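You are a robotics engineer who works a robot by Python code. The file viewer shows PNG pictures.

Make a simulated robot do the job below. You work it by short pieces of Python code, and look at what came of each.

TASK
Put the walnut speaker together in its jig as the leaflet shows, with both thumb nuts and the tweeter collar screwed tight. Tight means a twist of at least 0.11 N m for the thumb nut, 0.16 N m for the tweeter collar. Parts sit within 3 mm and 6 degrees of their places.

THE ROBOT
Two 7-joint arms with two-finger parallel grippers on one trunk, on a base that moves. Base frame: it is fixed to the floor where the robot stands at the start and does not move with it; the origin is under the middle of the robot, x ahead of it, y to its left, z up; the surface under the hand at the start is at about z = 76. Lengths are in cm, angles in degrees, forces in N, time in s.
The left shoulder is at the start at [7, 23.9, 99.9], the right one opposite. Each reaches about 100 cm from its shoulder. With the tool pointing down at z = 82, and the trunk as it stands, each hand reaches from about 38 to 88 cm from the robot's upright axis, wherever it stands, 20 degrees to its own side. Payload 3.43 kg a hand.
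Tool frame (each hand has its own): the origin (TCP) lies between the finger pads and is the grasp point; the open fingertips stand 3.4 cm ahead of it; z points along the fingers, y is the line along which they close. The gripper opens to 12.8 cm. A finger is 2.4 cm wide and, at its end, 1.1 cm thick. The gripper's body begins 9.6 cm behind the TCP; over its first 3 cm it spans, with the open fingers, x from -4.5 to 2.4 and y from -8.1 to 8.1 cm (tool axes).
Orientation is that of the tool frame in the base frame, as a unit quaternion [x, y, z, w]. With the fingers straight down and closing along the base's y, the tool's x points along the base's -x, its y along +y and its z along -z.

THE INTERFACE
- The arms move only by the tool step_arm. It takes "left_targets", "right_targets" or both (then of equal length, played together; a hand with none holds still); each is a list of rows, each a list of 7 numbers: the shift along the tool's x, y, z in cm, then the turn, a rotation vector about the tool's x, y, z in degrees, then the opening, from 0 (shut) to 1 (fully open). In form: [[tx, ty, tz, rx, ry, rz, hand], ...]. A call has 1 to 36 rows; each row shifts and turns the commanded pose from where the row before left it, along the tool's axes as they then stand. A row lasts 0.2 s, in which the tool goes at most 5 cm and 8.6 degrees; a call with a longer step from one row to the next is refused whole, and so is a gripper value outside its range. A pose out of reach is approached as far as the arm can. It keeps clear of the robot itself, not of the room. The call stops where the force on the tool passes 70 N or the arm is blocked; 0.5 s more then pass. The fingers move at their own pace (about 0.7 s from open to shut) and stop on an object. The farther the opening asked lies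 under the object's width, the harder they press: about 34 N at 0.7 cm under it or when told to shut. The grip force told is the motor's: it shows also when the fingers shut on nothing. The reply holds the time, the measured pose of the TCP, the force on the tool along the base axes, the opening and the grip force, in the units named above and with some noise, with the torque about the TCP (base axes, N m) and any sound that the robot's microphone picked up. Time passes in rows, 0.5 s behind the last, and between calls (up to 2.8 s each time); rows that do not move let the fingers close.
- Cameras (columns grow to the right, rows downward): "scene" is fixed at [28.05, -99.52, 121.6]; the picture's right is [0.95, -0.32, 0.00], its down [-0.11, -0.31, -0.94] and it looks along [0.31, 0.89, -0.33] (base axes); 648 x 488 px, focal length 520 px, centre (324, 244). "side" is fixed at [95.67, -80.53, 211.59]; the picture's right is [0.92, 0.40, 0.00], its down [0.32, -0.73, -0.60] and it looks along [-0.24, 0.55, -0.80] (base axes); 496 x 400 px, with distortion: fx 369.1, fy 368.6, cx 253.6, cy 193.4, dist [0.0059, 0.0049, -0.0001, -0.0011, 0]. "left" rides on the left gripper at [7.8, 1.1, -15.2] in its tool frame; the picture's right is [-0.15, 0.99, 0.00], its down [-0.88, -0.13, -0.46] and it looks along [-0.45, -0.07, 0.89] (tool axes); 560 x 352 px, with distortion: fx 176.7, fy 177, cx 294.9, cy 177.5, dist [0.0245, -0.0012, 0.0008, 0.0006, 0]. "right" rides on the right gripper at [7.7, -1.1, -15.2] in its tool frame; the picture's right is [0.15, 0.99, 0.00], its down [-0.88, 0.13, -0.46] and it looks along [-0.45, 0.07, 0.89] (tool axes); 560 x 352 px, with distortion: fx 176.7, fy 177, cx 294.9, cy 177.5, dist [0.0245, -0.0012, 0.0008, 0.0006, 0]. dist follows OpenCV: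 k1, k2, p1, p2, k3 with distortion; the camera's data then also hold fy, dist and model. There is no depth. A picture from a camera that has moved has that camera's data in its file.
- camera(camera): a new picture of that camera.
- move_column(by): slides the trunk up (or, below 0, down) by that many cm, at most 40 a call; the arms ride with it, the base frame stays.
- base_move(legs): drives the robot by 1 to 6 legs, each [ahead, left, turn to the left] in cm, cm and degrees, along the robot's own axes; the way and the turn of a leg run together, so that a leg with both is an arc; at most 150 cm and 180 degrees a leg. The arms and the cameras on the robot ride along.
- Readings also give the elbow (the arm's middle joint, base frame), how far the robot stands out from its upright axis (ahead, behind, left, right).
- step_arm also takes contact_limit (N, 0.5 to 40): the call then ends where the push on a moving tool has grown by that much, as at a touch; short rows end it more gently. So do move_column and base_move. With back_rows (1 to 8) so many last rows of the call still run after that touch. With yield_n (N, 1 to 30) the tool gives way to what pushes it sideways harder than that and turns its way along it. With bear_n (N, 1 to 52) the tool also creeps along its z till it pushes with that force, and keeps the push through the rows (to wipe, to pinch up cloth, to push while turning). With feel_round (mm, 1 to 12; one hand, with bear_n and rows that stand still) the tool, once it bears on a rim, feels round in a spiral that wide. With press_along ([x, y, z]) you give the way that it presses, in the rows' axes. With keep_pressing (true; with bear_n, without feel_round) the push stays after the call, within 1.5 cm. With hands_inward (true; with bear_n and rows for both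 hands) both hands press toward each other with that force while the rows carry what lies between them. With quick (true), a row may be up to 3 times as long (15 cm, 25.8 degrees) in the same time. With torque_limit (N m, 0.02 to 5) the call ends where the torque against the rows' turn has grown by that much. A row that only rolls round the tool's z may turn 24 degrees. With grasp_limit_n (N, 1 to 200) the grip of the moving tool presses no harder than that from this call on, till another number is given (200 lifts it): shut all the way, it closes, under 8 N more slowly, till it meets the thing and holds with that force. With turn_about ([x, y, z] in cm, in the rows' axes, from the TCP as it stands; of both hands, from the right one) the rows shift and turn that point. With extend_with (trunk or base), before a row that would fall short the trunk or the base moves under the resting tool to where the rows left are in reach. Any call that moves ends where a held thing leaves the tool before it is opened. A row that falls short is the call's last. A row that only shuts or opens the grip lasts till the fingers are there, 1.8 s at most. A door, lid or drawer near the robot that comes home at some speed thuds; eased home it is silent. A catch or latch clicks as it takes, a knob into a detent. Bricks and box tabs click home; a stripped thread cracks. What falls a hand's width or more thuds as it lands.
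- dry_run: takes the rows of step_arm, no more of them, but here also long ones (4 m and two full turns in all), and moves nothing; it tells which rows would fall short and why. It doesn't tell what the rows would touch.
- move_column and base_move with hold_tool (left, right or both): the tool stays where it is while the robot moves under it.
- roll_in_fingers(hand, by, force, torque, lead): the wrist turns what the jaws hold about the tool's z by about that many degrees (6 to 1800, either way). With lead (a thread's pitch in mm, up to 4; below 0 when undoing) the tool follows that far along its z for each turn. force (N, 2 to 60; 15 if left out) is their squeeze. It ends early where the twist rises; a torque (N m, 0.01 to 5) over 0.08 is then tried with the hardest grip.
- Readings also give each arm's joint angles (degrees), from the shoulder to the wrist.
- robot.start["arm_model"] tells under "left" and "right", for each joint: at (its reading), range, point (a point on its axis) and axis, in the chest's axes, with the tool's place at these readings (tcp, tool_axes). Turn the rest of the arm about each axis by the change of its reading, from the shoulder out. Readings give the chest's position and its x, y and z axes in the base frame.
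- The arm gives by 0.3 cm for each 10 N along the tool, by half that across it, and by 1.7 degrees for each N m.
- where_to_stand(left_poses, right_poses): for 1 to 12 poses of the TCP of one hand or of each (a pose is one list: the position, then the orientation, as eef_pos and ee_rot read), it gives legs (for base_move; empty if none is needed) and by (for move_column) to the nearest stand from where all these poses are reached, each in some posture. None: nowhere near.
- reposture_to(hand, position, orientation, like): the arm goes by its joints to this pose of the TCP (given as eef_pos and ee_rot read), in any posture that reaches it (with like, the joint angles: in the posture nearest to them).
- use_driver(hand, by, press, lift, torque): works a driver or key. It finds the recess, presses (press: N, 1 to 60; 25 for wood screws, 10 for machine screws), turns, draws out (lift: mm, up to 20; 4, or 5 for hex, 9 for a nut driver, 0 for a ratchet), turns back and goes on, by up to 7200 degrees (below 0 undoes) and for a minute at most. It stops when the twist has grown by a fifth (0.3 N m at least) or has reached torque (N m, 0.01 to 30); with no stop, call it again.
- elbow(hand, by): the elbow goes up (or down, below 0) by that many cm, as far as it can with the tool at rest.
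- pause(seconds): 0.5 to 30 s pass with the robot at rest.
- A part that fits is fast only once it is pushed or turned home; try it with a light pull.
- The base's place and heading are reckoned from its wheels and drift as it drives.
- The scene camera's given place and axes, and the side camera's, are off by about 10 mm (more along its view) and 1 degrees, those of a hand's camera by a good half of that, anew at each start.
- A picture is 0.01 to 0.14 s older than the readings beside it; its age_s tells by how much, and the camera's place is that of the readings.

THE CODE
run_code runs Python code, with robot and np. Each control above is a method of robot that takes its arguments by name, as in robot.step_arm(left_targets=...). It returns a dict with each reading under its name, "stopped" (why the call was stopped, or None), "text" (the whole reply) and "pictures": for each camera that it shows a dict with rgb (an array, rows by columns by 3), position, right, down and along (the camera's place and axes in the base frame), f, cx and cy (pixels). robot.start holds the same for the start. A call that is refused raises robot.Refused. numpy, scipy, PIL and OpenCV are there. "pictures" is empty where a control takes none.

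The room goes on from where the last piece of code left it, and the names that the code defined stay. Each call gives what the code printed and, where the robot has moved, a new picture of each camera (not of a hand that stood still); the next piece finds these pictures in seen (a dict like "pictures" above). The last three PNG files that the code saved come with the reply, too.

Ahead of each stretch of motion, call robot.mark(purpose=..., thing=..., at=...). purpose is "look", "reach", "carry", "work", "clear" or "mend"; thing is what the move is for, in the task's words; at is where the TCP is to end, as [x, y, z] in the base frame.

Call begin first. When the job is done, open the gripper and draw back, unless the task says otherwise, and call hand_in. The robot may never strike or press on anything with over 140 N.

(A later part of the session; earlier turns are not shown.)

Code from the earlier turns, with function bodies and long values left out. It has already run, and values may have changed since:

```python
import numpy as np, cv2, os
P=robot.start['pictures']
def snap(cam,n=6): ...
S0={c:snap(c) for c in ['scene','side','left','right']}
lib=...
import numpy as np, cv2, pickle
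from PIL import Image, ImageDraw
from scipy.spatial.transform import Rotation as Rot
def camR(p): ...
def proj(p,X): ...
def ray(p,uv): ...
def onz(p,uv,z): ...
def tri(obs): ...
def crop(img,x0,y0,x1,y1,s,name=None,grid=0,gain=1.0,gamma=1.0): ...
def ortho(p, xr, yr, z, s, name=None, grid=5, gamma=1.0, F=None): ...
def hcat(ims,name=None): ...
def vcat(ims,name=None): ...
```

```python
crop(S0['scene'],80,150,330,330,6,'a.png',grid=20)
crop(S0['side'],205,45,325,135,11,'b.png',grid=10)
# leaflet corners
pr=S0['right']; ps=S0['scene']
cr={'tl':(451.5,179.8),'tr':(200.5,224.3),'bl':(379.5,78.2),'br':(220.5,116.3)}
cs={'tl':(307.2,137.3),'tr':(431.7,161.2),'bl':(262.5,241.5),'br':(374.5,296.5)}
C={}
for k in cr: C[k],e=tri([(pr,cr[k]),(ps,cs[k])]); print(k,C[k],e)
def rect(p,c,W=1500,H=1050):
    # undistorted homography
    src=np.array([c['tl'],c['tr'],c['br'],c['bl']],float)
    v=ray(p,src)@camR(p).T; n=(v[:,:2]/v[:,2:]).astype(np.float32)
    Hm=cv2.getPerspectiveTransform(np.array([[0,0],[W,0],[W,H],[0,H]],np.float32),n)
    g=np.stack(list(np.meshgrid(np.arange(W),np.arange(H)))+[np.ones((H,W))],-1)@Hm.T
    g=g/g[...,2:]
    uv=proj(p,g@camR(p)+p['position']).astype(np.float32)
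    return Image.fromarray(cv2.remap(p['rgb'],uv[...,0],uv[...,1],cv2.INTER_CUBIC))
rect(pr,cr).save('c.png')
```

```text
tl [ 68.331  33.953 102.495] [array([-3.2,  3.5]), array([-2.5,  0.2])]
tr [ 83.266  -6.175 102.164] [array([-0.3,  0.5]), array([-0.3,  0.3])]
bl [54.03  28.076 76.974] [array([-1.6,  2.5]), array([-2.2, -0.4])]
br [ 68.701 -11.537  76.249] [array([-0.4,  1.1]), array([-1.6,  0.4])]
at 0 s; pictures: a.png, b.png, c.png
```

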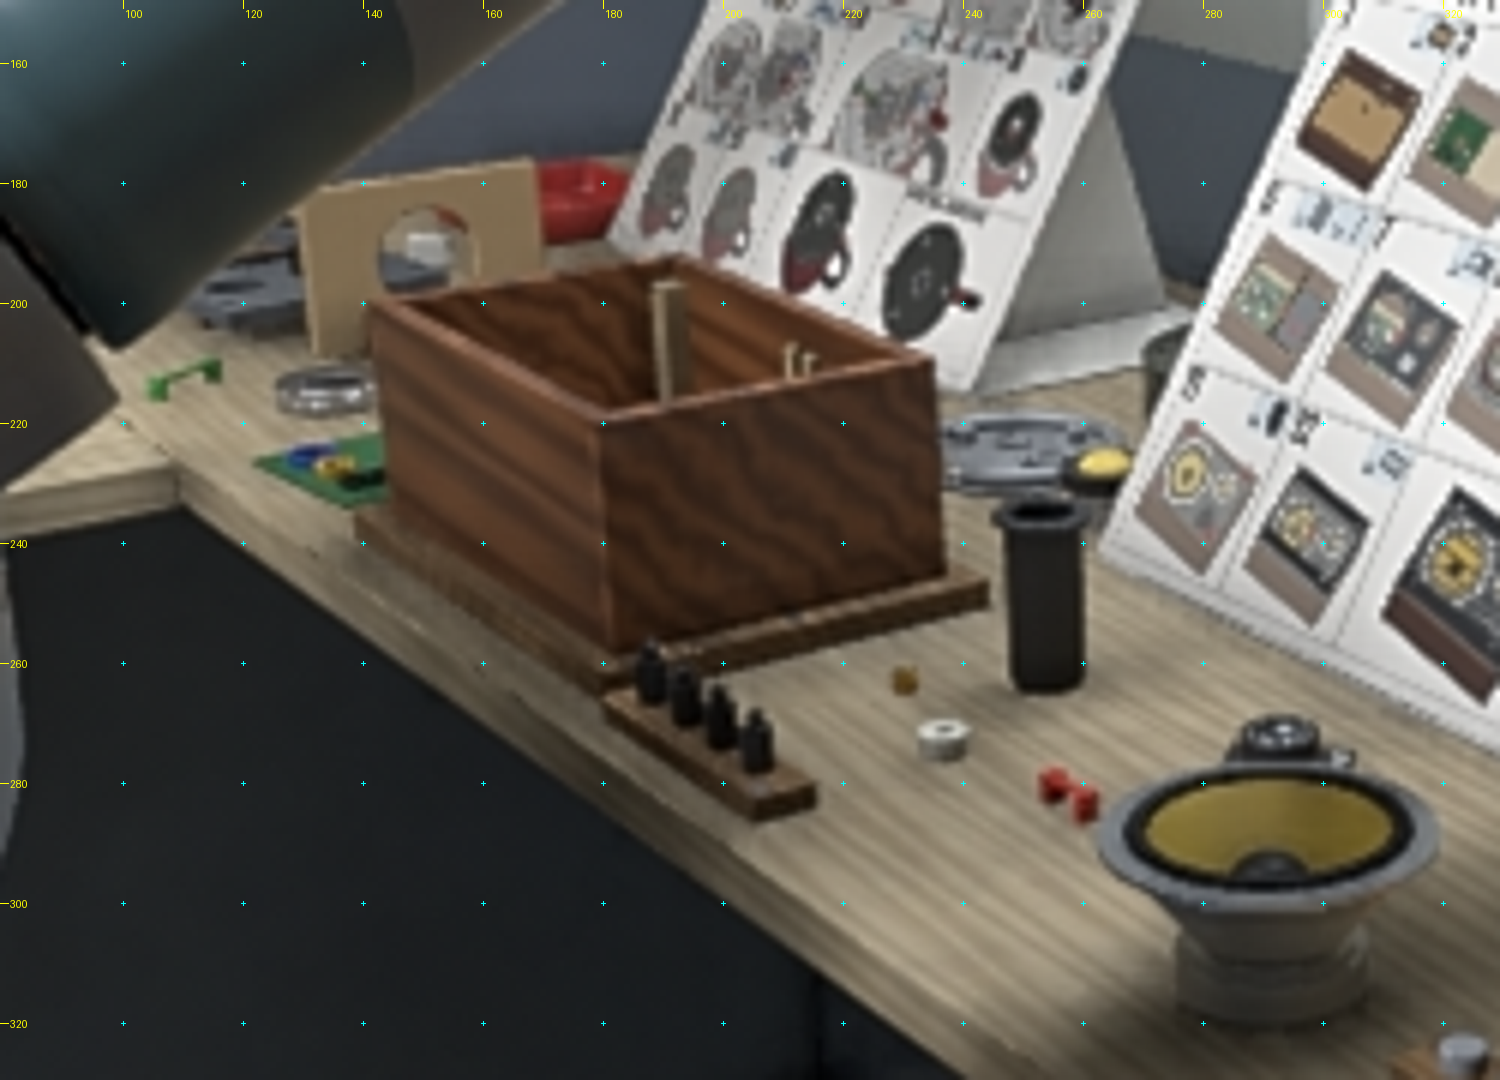

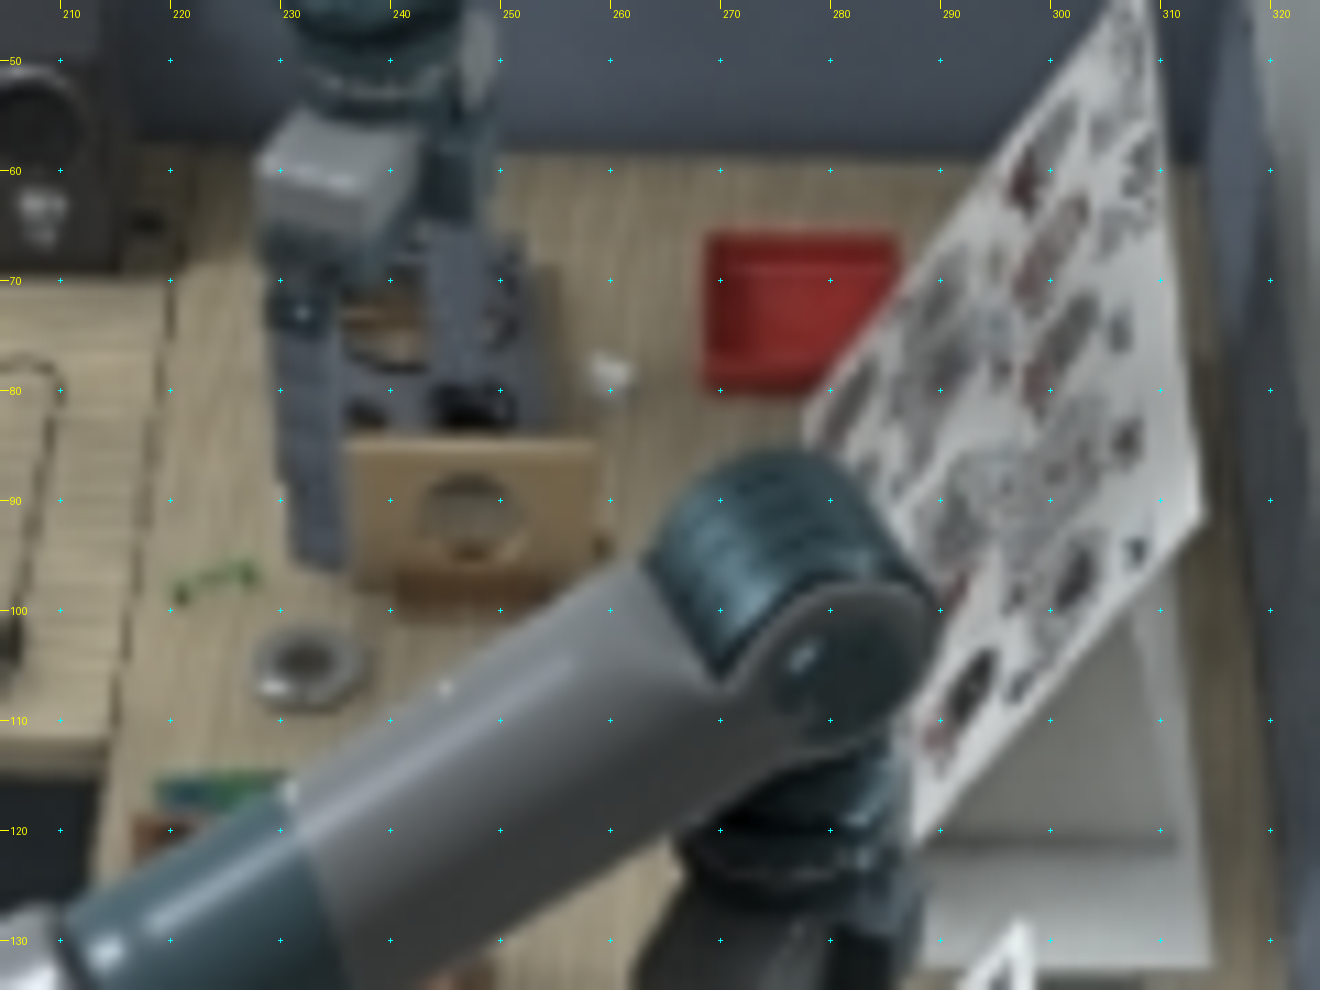

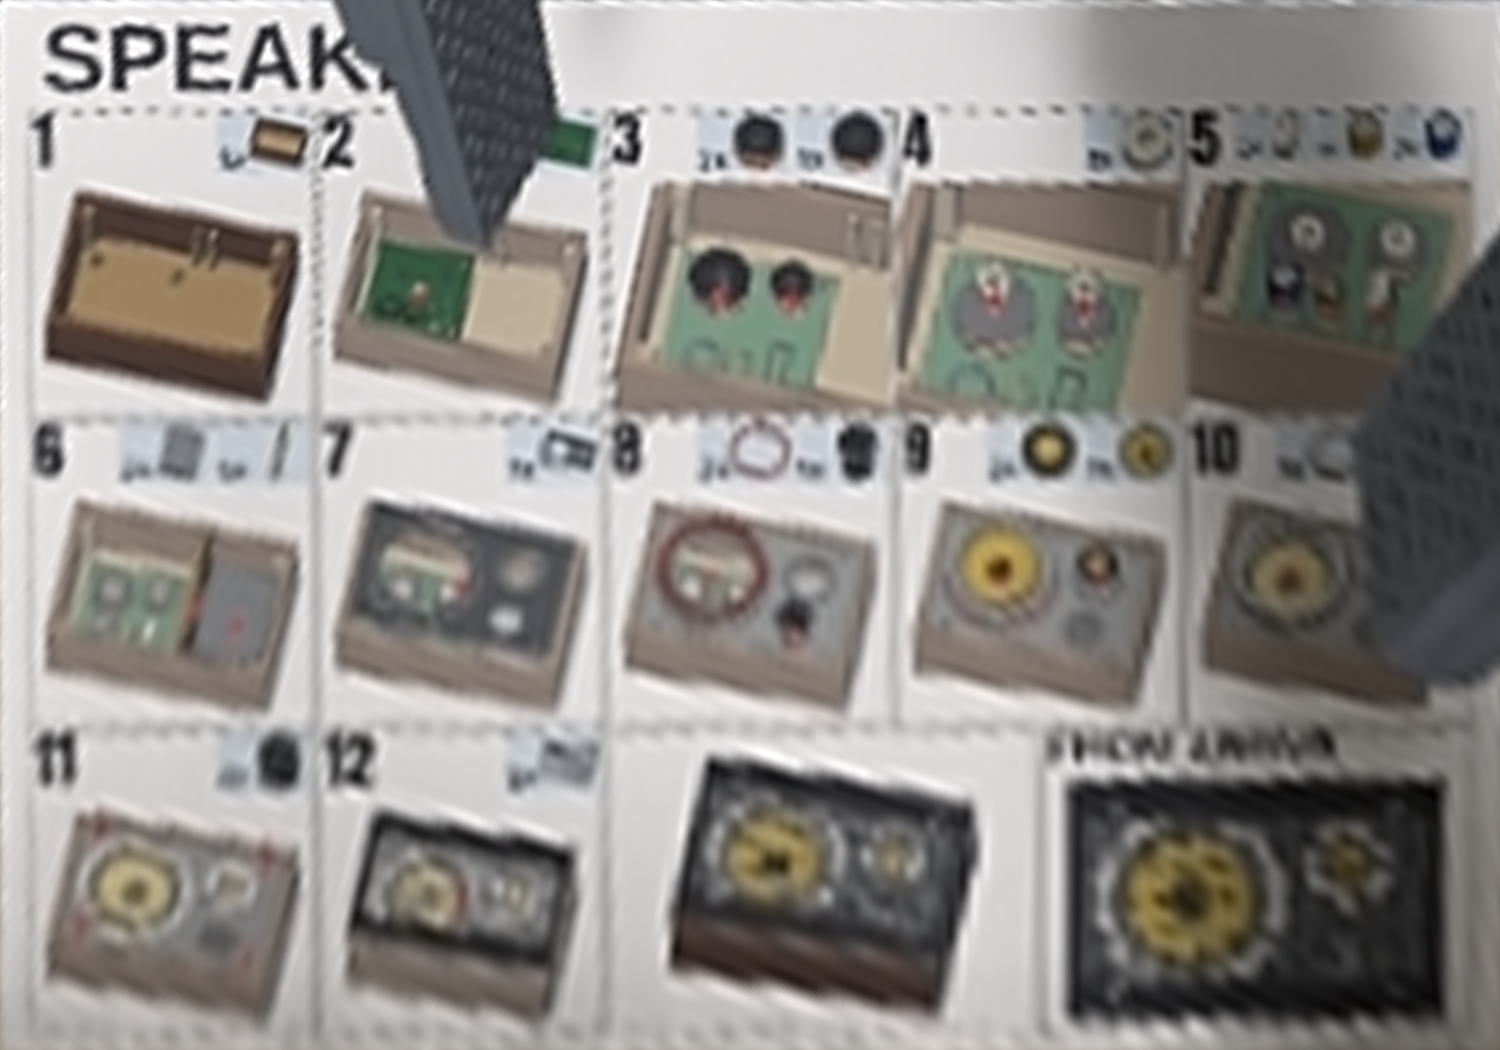

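```python
print(repr(robot.start['left_ee_rot']),repr(robot.start['left_eef_pos']), robot.start['left_joint angles'])
print([m for m in dir(robot) if not m.startswith('_')])
TH=np.radians(21.7)
FT=np.eye(4); FT[:3,:3]=Rot.from_euler('z',TH).as_matrix()
def T2B(p): return FT[:3,:3]@np.asarray(p,float)
def B2T(p): return np.asarray(p,float)@FT[:3,:3]
def Rdown(yaw,tilt=0,roll=0):
    # yaw (deg, bench frame): way the hand camera looks; tilt: fingers lean that way
    return (Rot.from_euler('z',np.degrees(TH)+yaw,degrees=True)*Rot.from_euler('y',-tilt,degrees=True)*Rot.from_euler('x',roll,degrees=True)*Rot.from_quat([0,1,0,0]))
def pose(p,yaw,tilt=0): return list(map(float,T2B(p)))+list(map(float,Rdown(yaw,tilt).as_quat()))
vcat([ortho(S0['side'],(30,95),(-95,105),76,8,grid=10,F=FT),ortho(S0['left'],(30,95),(-95,105),76,8,grid=10,F=FT)],'a.png')
ortho(S0['right'],(30,95),(-95,50),76,11,'b.png',grid=10,F=FT)
L=[pose((42,40,80),0),pose((45,22,82),0),pose((58.5,77,80),45),pose((47,78,81),0),pose((52,59,85),0)]
Rr=[pose((85,-22,81),0),pose((82.5,-63,80),0),pose((67,-70,80),0),pose((45,22,82),0),pose((45,17,92),0),pose((43,-7.5,80),0)]
print(robot.where_to_stand(left_poses=L,right_poses=Rr)['text'])
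print(robot.where_to_stand(right_poses=Rr)['text'])
print(robot.where_to_stand(left_poses=L)['text'])
```

```text
[0.0, 1.0, -0.001, -0.001] [34.66, 47.79, 107.85] [16.7, 126.4, 6.8, 113.5, 132.4, -96.7, 22.8]
['Refused', 'start']
legs: [[15.0, 0.0, 0.0], [0.0, 0.0, 30.0]]
by: -10.0
legs: [[15.0, -7.5, 0.0], [0.0, 0.0, 30.0]]
by: 0.0
legs: [[-7.5, 15.0, 0.0]]
by: -10.0
at 0 s; pictures: scene, side, a.png, b.png
```

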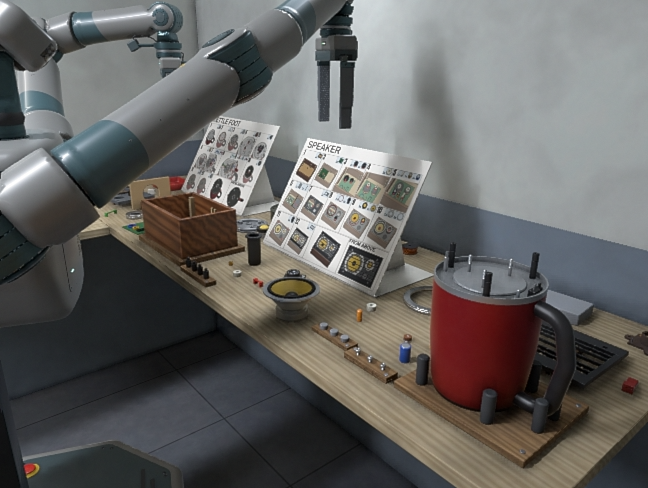

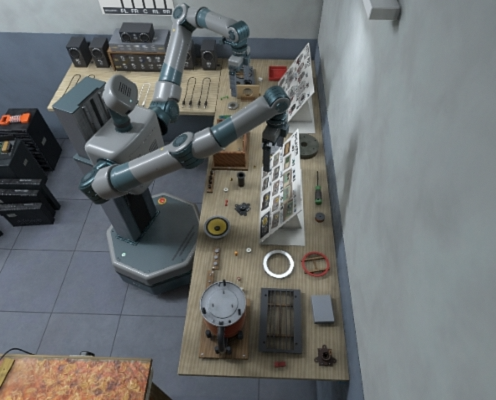

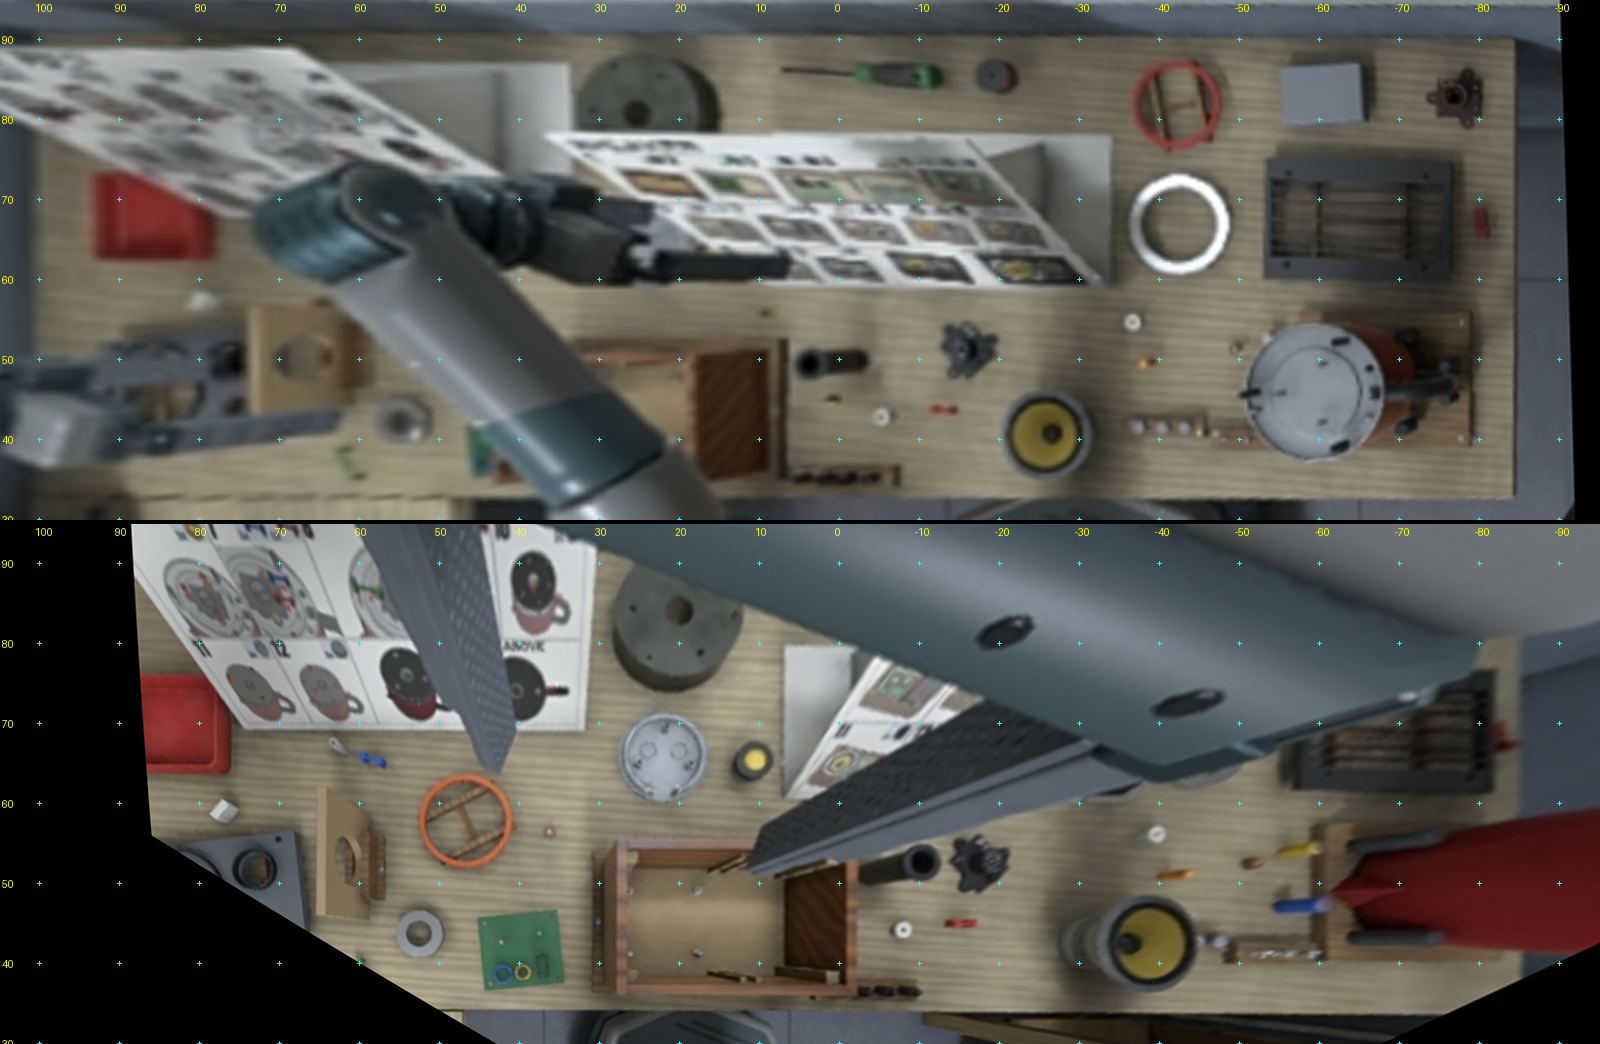

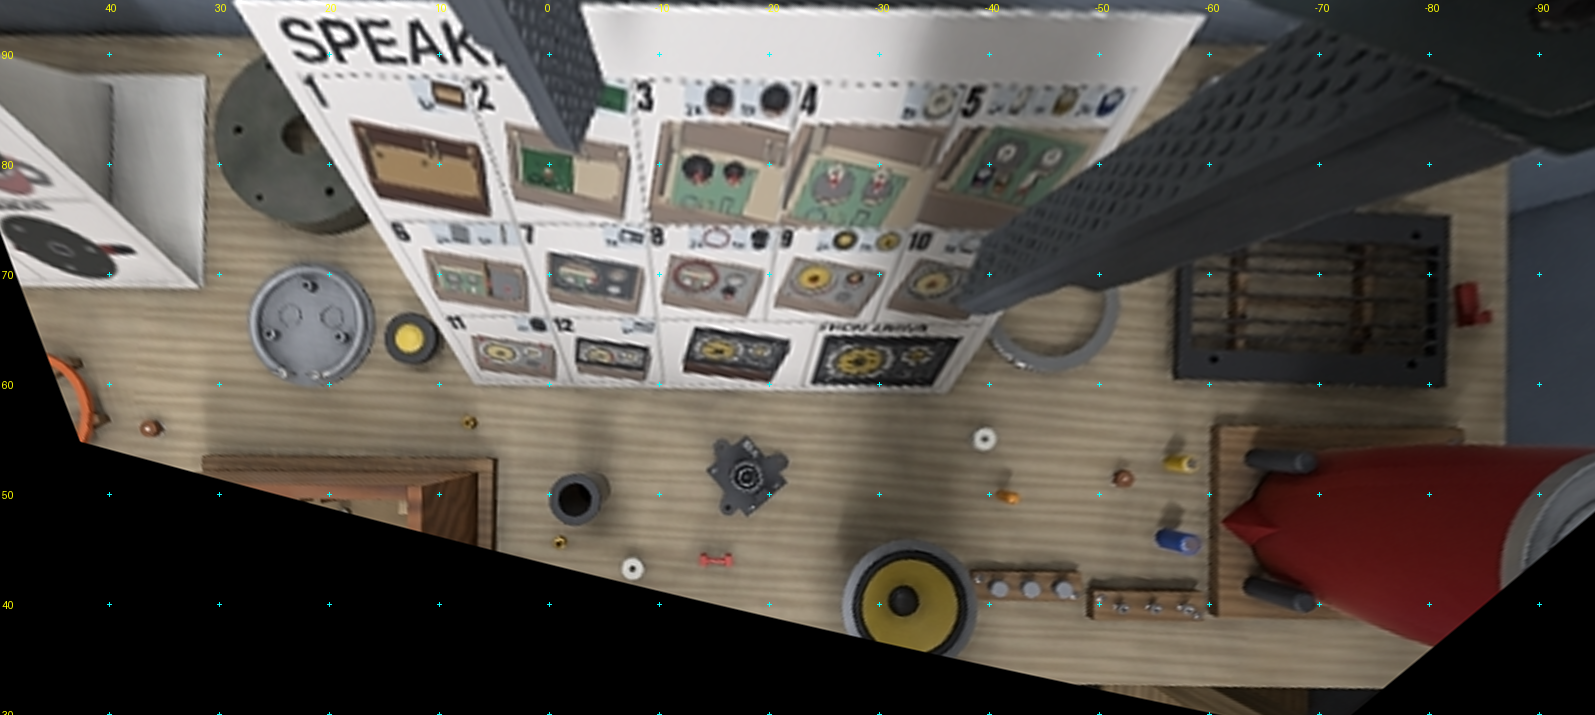

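```python
lib2 = r'''
from scipy.spatial.transform import Slerp
TH=np.radians(21.7)
FT=np.eye(4); FT[:3,:3]=Rot.from_euler('z',TH).as_matrix()
RT=Rot.from_euler('z',TH)
def T2B(p): return RT.apply(np.asarray(p,float))
def B2T(p): return RT.inv().apply(np.asarray(p,float))
def Rd(yaw,tilt=0,roll=0):
    # tool orientation in the bench frame
    return Rot.from_euler('z',yaw,degrees=True)*Rot.from_euler('y',-tilt,degrees=True)*Rot.from_euler('x',roll,degrees=True)*Rot.from_quat([0,1,0,0])
def ytr(R):
    e=(R*Rot.from_quat([0,1,0,0]).inv()).as_euler('ZYX',degrees=True); return np.array([e[0],-e[1],e[2]])
ST={}
def upd(r):
    for k,v in r.items():
        if k not in('pictures','text'): ST[k]=v
    return r
def cur(h):
    return B2T(ST[h+'_eef_pos']), RT.inv()*Rot.from_quat(ST[h+'_ee_rot'])
def show(h):
    p,R=cur(h); print(h,'p',np.round(p,2),'ytr',np.round(ytr(R),2),'open',ST[h+'_opening'],'gf',ST[h+'_grasp_force'],'F',np.round(B2T(ST[h+'_force']),1),'T',np.round(B2T(ST[h+'_torque']),2),'q',ST[h+'_joint angles'],'elb',np.round(B2T(ST[h+'_elbow']),0))
GRIP={'left':1.0,'right':1.0}
def path(h,wps,v=4.2,w=7.5,rad=6,acc=1.5,start=None,g0=None):
    # wps: list of (pos, Rot or None, opening 0..1 or None) in the bench frame -> poses per row
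    p0,R0=start if start is not None else cur(h); g=GRIP[h] if g0 is None else g0
    Ps=[np.array(p0,float)];Rs=[R0];Gs=[g]
    for wp in wps:
        wp=list(wp)+[None]*(3-len(wp))
        Ps.append(np.array(wp[0],float) if wp[0] is not None else Ps[-1]); Rs.append(wp[1] if wp[1] is not None else Rs[-1]); Gs.append(wp[2] if wp[2] is not None else Gs[-1])
    n=len(Ps); L=[max(np.linalg.norm(Ps[i+1]-Ps[i]),1e-6) for i in range(n-1)]
    sl=Slerp(np.arange(n),Rot.concatenate(Rs))
    def lin(t):
        i=min(int(t),n-2); return Ps[i]+(Ps[i+1]-Ps[i])*(t-i)
    ts=np.linspace(0,n-1,200*(n-1)+1); X=np.array([lin(t) for t in ts])
    rads=rad if hasattr(rad,'__len__') else [rad]*n
    for i in range(1,n-1):
        a=min(rads[i-1]/L[i-1],.5); b=min(rads[i-1]/L[i],.5)
        if a<1e-4 or b<1e-4: continue
        A=lin(i-a);B=lin(i+b)
        for j,t in enumerate(ts):
            if i-a<t<i+b:
                s=.5*(t-(i-a))/a if t<i else .5+.5*(t-i)/b
                X[j]=(1-s)**2*A+2*s*(1-s)*Ps[i]+s*s*B
    Q=sl(ts); d=np.maximum(np.linalg.norm(np.diff(X,axis=0),axis=1)/v,np.degrees((Q[:-1].inv()*Q[1:]).magnitude())/w)+1e-9
    S=np.r_[0,np.cumsum(d)]; tot=S[-1]
    N=max(int(np.ceil(tot+acc)),2) if tot>0.3 else 1
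    k=np.arange(N)+.5; sp=np.minimum(1,np.minimum(k,N-k)/max(acc,1e-3)); 
    s=np.cumsum(sp)/sp.sum()*tot
    tt=np.interp(s,S,ts)
    pos=np.stack([np.interp(s,S,X[:,c]) for c in range(3)],1); pos[-1]=Ps[-1]; tt[-1]=n-1
    return (p0,R0),[(pos[i],sl(min(tt[i],n-1)),float(np.interp(tt[i],np.arange(n),Gs))) for i in range(N)]
def rows_of(st,poses):
    p,R=st; out=[]
    for q,Q,g in poses:
        out.append([float(x) for x in np.r_[R.inv().apply(q-p),(R.inv()*Q).as_rotvec(degrees=True),np.clip(g,0,1)]]); p,R=q,Q
    return out
def mkrows(h,wps,**k): return rows_of(*path(h,wps,**k))
def both(rl,rr):
    d={}
    n=max(len(rl or []),len(rr or []))
    for h,r in(('left',rl),('right',rr)):
        if r: d[h+'_targets']=r+[[0,0,0,0,0,0,r[-1][6]]]*(n-len(r))
    return d,n
def dry(rl=None,rr=None):
    d,n=both(rl,rr)
    if n>36:
        # merge pairs of rows
        def mg(r):
            o=[]
            for i in range(0,len(r),2):
                if i+1==len(r): o.append(r[i]); continue
                a,b=r[i],r[i+1]; Ra=Rot.from_rotvec(a[3:6],degrees=True)
                o.append([float(x) for x in np.r_[np.array(a[:3])+Ra.apply(b[:3]),(Ra*Rot.from_rotvec(b[3:6],degrees=True)).as_rotvec(degrees=True),b[6]]])
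            return o
        d={k:mg(v) for k,v in d.items()}
    print(n,'rows:',robot.dry_run(**d)['text'])
LOG=[]
def run(rl=None,rr=None,quiet=False,**k):
    d,n=both(rl,rr); m=int(np.ceil(n/36)); per=int(np.ceil(n/m))
    for i in range(0,n,per):
        r=upd(robot.step_arm(**{a:b[i:i+per] for a,b in d.items()},**k)); LOG.append(r['text'])
        for h in('left','right'):
            if h+'_targets' in d: GRIP[h]=d[h+'_targets'][i:i+per][-1][6]
        extra=[l for l in r['text'].split('\n') if not l.startswith(('left_','right_','clock','trunk travel','robot x','stands out','chest '))]
        if (extra and not quiet) or r['stopped']: print('>>',r['stopped'],extra)
        if r['stopped']: break
    if not quiet:
        for h in('left','right'):
            if h+'_targets' in d: show(h)
    return r
def go(h,wps,kw={},quiet=False,**k):
    r=mkrows(h,wps,**k); return run(**{('rl' if h=='left' else 'rr'):r},quiet=quiet,**kw)
def mark(purpose,thing,at): robot.mark(purpose=purpose,thing=thing,at=[round(float(x),1) for x in T2B(at)])
# nominal hand camera mounts (tool frame)
def nomcam(h):
    s=1 if h=='left' else -1; a=np.radians(8.34)*s; t=np.radians(27)
    Rz=Rot.from_euler('z',a).as_matrix()
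    M=np.array([[0,1,0],[-np.cos(t),0,-np.sin(t)],[-np.sin(t),0,np.cos(t)]])@Rz.T
    return M
PICS={}
def snap(cam,name=None,n=4):
    ims=[]
    for i in range(n):
        r=robot.camera(camera=cam); p=r['pictures'][cam]; ims.append(p['rgb'].astype(np.float32))
    p=dict(p); p['rgb']=np.clip(np.mean(ims,0)+0.5,0,255).astype(np.uint8); p['cam']=cam
    tobench(p)
    if cam in('left','right'):
        p['tcp'],p['Rq']=cur(cam); p['opening']=ST[cam+'_opening']
    if name: PICS[name]=p; p['name']=name; pickle.dump(p,open('pic_%s.pkl'%name,'wb'))
    return p
def tobench(p):
    for k in('position','right','down','along'): p[k]=B2T(p[k])
    return p
'''
open('lib2.py','w').write(lib2); exec(lib2)
upd(robot.start)
for c in ['scene','side','left','right']: snap(c,c[0:2].upper()+'0',6)
print(PICS.keys())
for h,n in(('left','LE0'),('right','RI0')):
    p=PICS[n]; show(h)
    print(p['Rq'].inv().apply(p['position']-p['tcp']), camR(p)@p['Rq'].as_matrix(), nomcam(h))
rl=mkrows('left',[((55,69,108),Rd(37,22))])
dry(rl)
```

```text
dict_keys(['SC0', 'SI0', 'LE0', 'RI0'])
left p [ 49.87  31.59 107.85] ytr [-21.7   -0.11  -0.11] open 12.81 gf 0.0 F [ 0.5 -0.6 -0.1] T [-0.01 -0.04 -0.02] q [16.7, 126.4, 6.8, 113.5, 132.4, -96.7, 22.8] elb [ 24.  53. 126.]
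[  7.871   1.139 -15.257] [[-0.145  0.989 -0.002]
 [-0.881 -0.13  -0.456]
 [-0.451 -0.064  0.89 ]] [[-0.145  0.989  0.   ]
 [-0.882 -0.129 -0.454]
 [-0.449 -0.066  0.891]]
right p [ 64.67 -16.02 112.34] ytr [-21.7  -0.    0. ] open 12.79 gf 0.0 F [ 1.1  0.2 -0.5] T [-0.01 -0.02 -0.03] q [120.7, -14.7, -85.2, 24.3, -73.6, 115.1, -136.0] elb [ 35. -24. 121.]
[  7.79  -1.15 -15.21] [[ 0.145  0.989  0.001]
 [-0.881  0.129 -0.454]
 [-0.45   0.065  0.891]] [[ 0.145  0.989  0.   ]
 [-0.882  0.129 -0.454]
 [-0.449  0.066  0.891]]
11 rows: every row is in reach
at 0 s; pictures: scene, side
```

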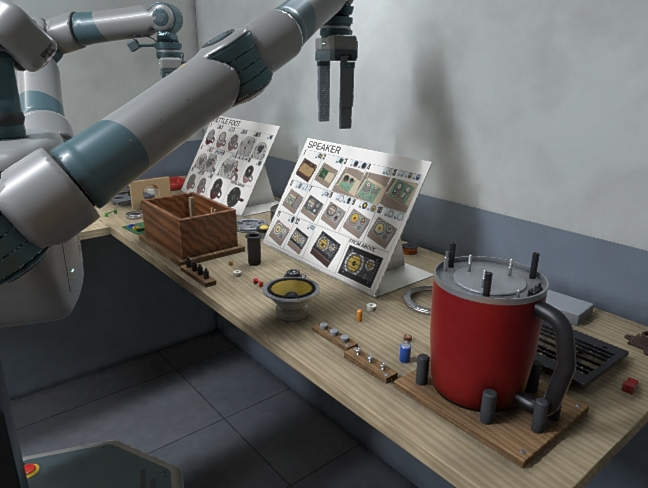

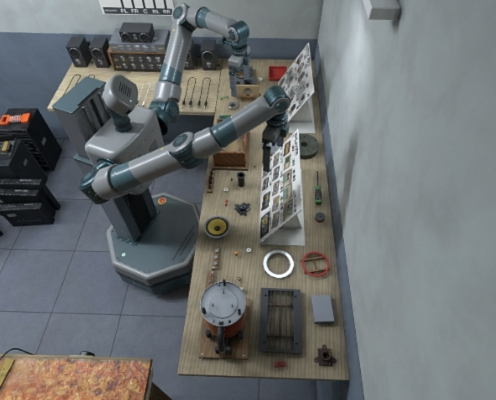

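```python
mark('look','second coil',(55,69,108))
r=run(rl)
print(r['text'])
p=snap('left','L1'); snap('side','SI1'); snap('scene','SC1')
crop(p,0,0,560,260,3,'a.png',grid=20)
crop(PICS['SI1'],205,45,325,135,8,'b.png',grid=10)
```

```text
>> None ["left joints allow a turn about the tool's z of: [200.0, -160.0]"]
left p [ 55.1   69.12 108.02] ytr [36.95 21.99  0.08] open 12.81 gf 0.0 F [ 0.9 -0.1  0.2] T [ 0.03 -0.   -0.03] q [44.3, 123.2, -31.0, 82.0, 99.6, -91.1, 31.5] elb [ 17.  59. 117.]
clock: 3.6
left_eef_pos: [25.64, 84.6, 108.02]
left_ee_rot: [-0.481, 0.856, 0.094, 0.166]
left_force: [0.9, 0.3, 0.2]
left_torque: [0.03, 0.01, -0.03]
left_opening: 12.81
left_grasp_force: 0.0
left_joint angles: [44.3, 123.2, -31.0, 82.0, 99.6, -91.1, 31.5]
left_elbow: [-6.36, 60.88, 117.44]
right_eef_pos: [66.0, 9.05, 112.33]
right_ee_rot: [0.0, 1.0, -0.001, -0.001]
right_force: [0.3, -0.3, 0.3]
right_torque: [0.0, -0.02, 0.0]
right_opening: 12.79
right_grasp_force: 0.0
right_joint angles: [120.8, -15.0, -85.3, 23.5, -73.7, 115.3, -136.5]
right_elbow: [41.56, -9.7, 121.23]
left joints allow a turn about the tool's z of: [200.0, -160.0]
trunk travel left (down, up): [-48.0, 46.0]
robot x, y, heading: [0.17, 0.23, 0.1]
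stands out: [71.8, 29.9, 90.4, 31.0]
chest position: [0.31, 0.15, 99.86]
chest axes: [[1.0, 0.0, -0.0025], [0.0, 1.0, -0.0029], [0.0025, 0.0029, 1.0]]
at 4 s; pictures: scene, left, side, a.png, b.png
```

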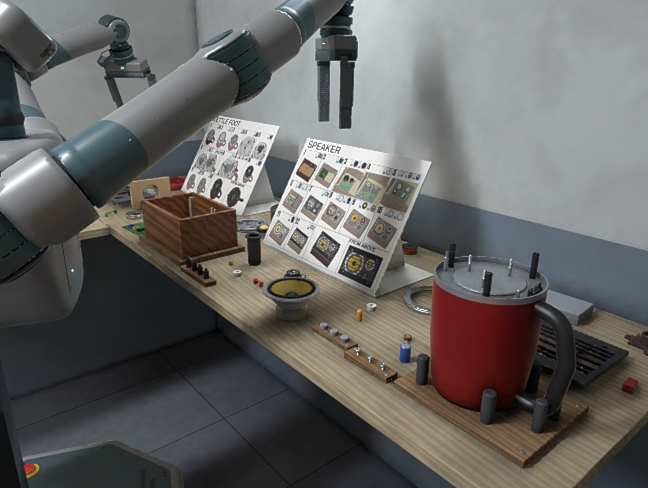

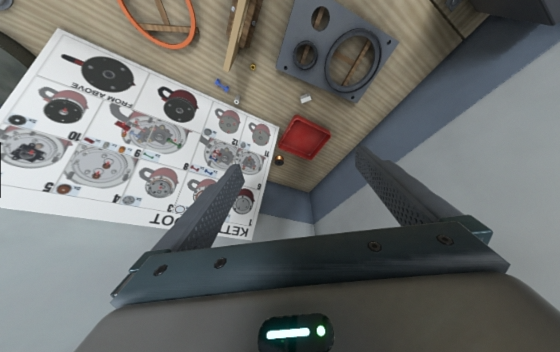

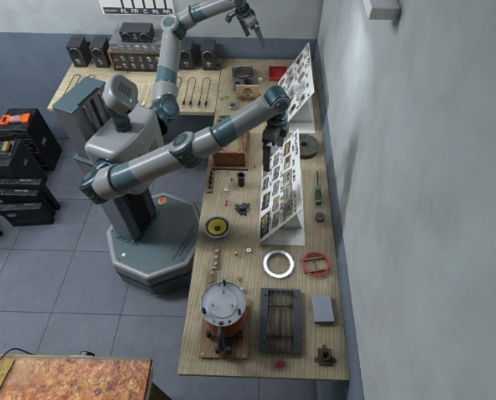

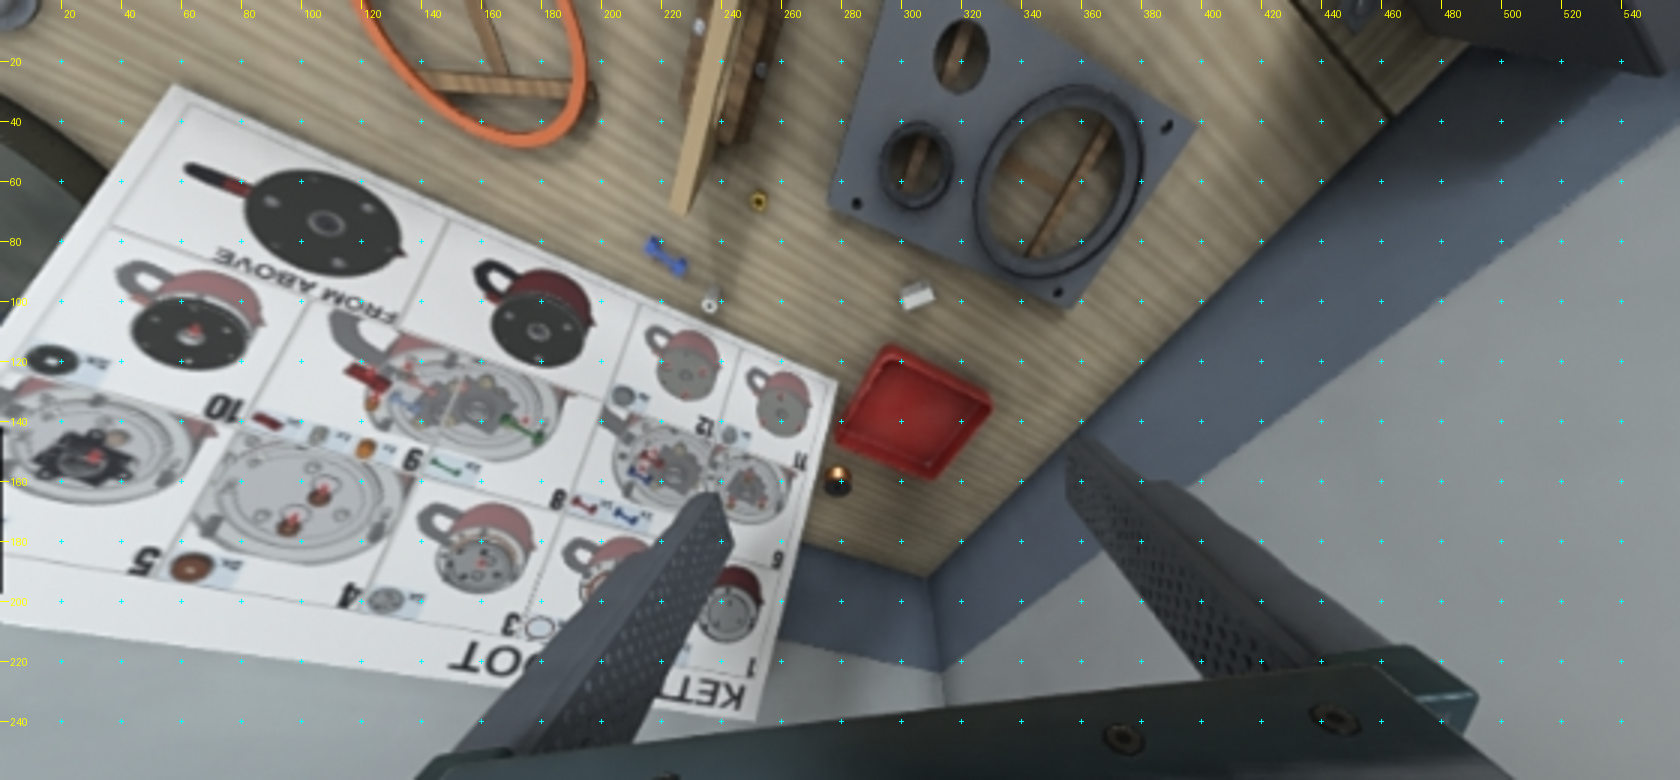

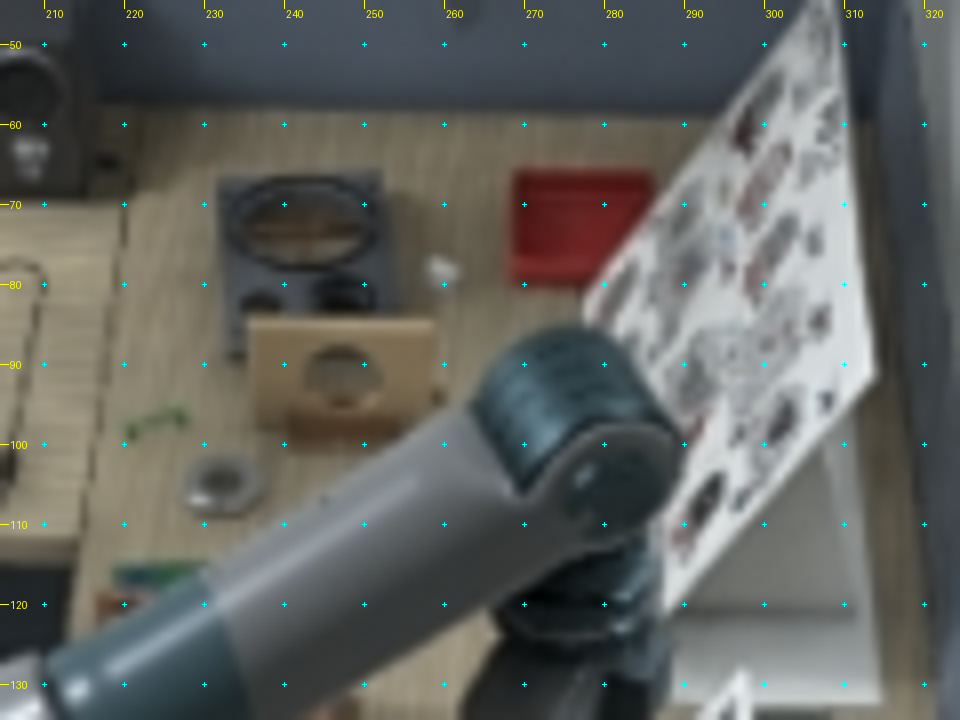

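```python
p=PICS['L1']
print('coil B',onz(p,(279,162),78.3),onz(p,(279,161),78))
print('leaflet corner',onz(p,(278.5,127),76.2))
rl=mkrows('left',[((45,38,97),Rd(3),0.62)])
dry(rl)
mark('reach','crossover board',(45,38,97))
r=run(rl)
p=snap('left','L2')
crop(p,80,0,500,240,4,'a.png',grid=20)
```

```text
coil B [79.662 78.677 78.3  ] [79.525 78.611 78.   ]
leaflet corner [69.427 73.714 76.2  ]
10 rows: every row is in reach
>> None ["left joints allow a turn about the tool's z of: [230.0, -140.0]"]
left p [44.8  37.88 97.09] ytr [3.12 0.14 0.09] open 7.89 gf 0.0 F [-0.4 -0.5 -0.1] T [0.03 0.02 0.02] q [42.6, 120.3, -23.2, 128.4, 121.2, -93.4, 47.3] elb [ 19.  59. 117.]
at 6 s; pictures: scene, left, side, a.png
```

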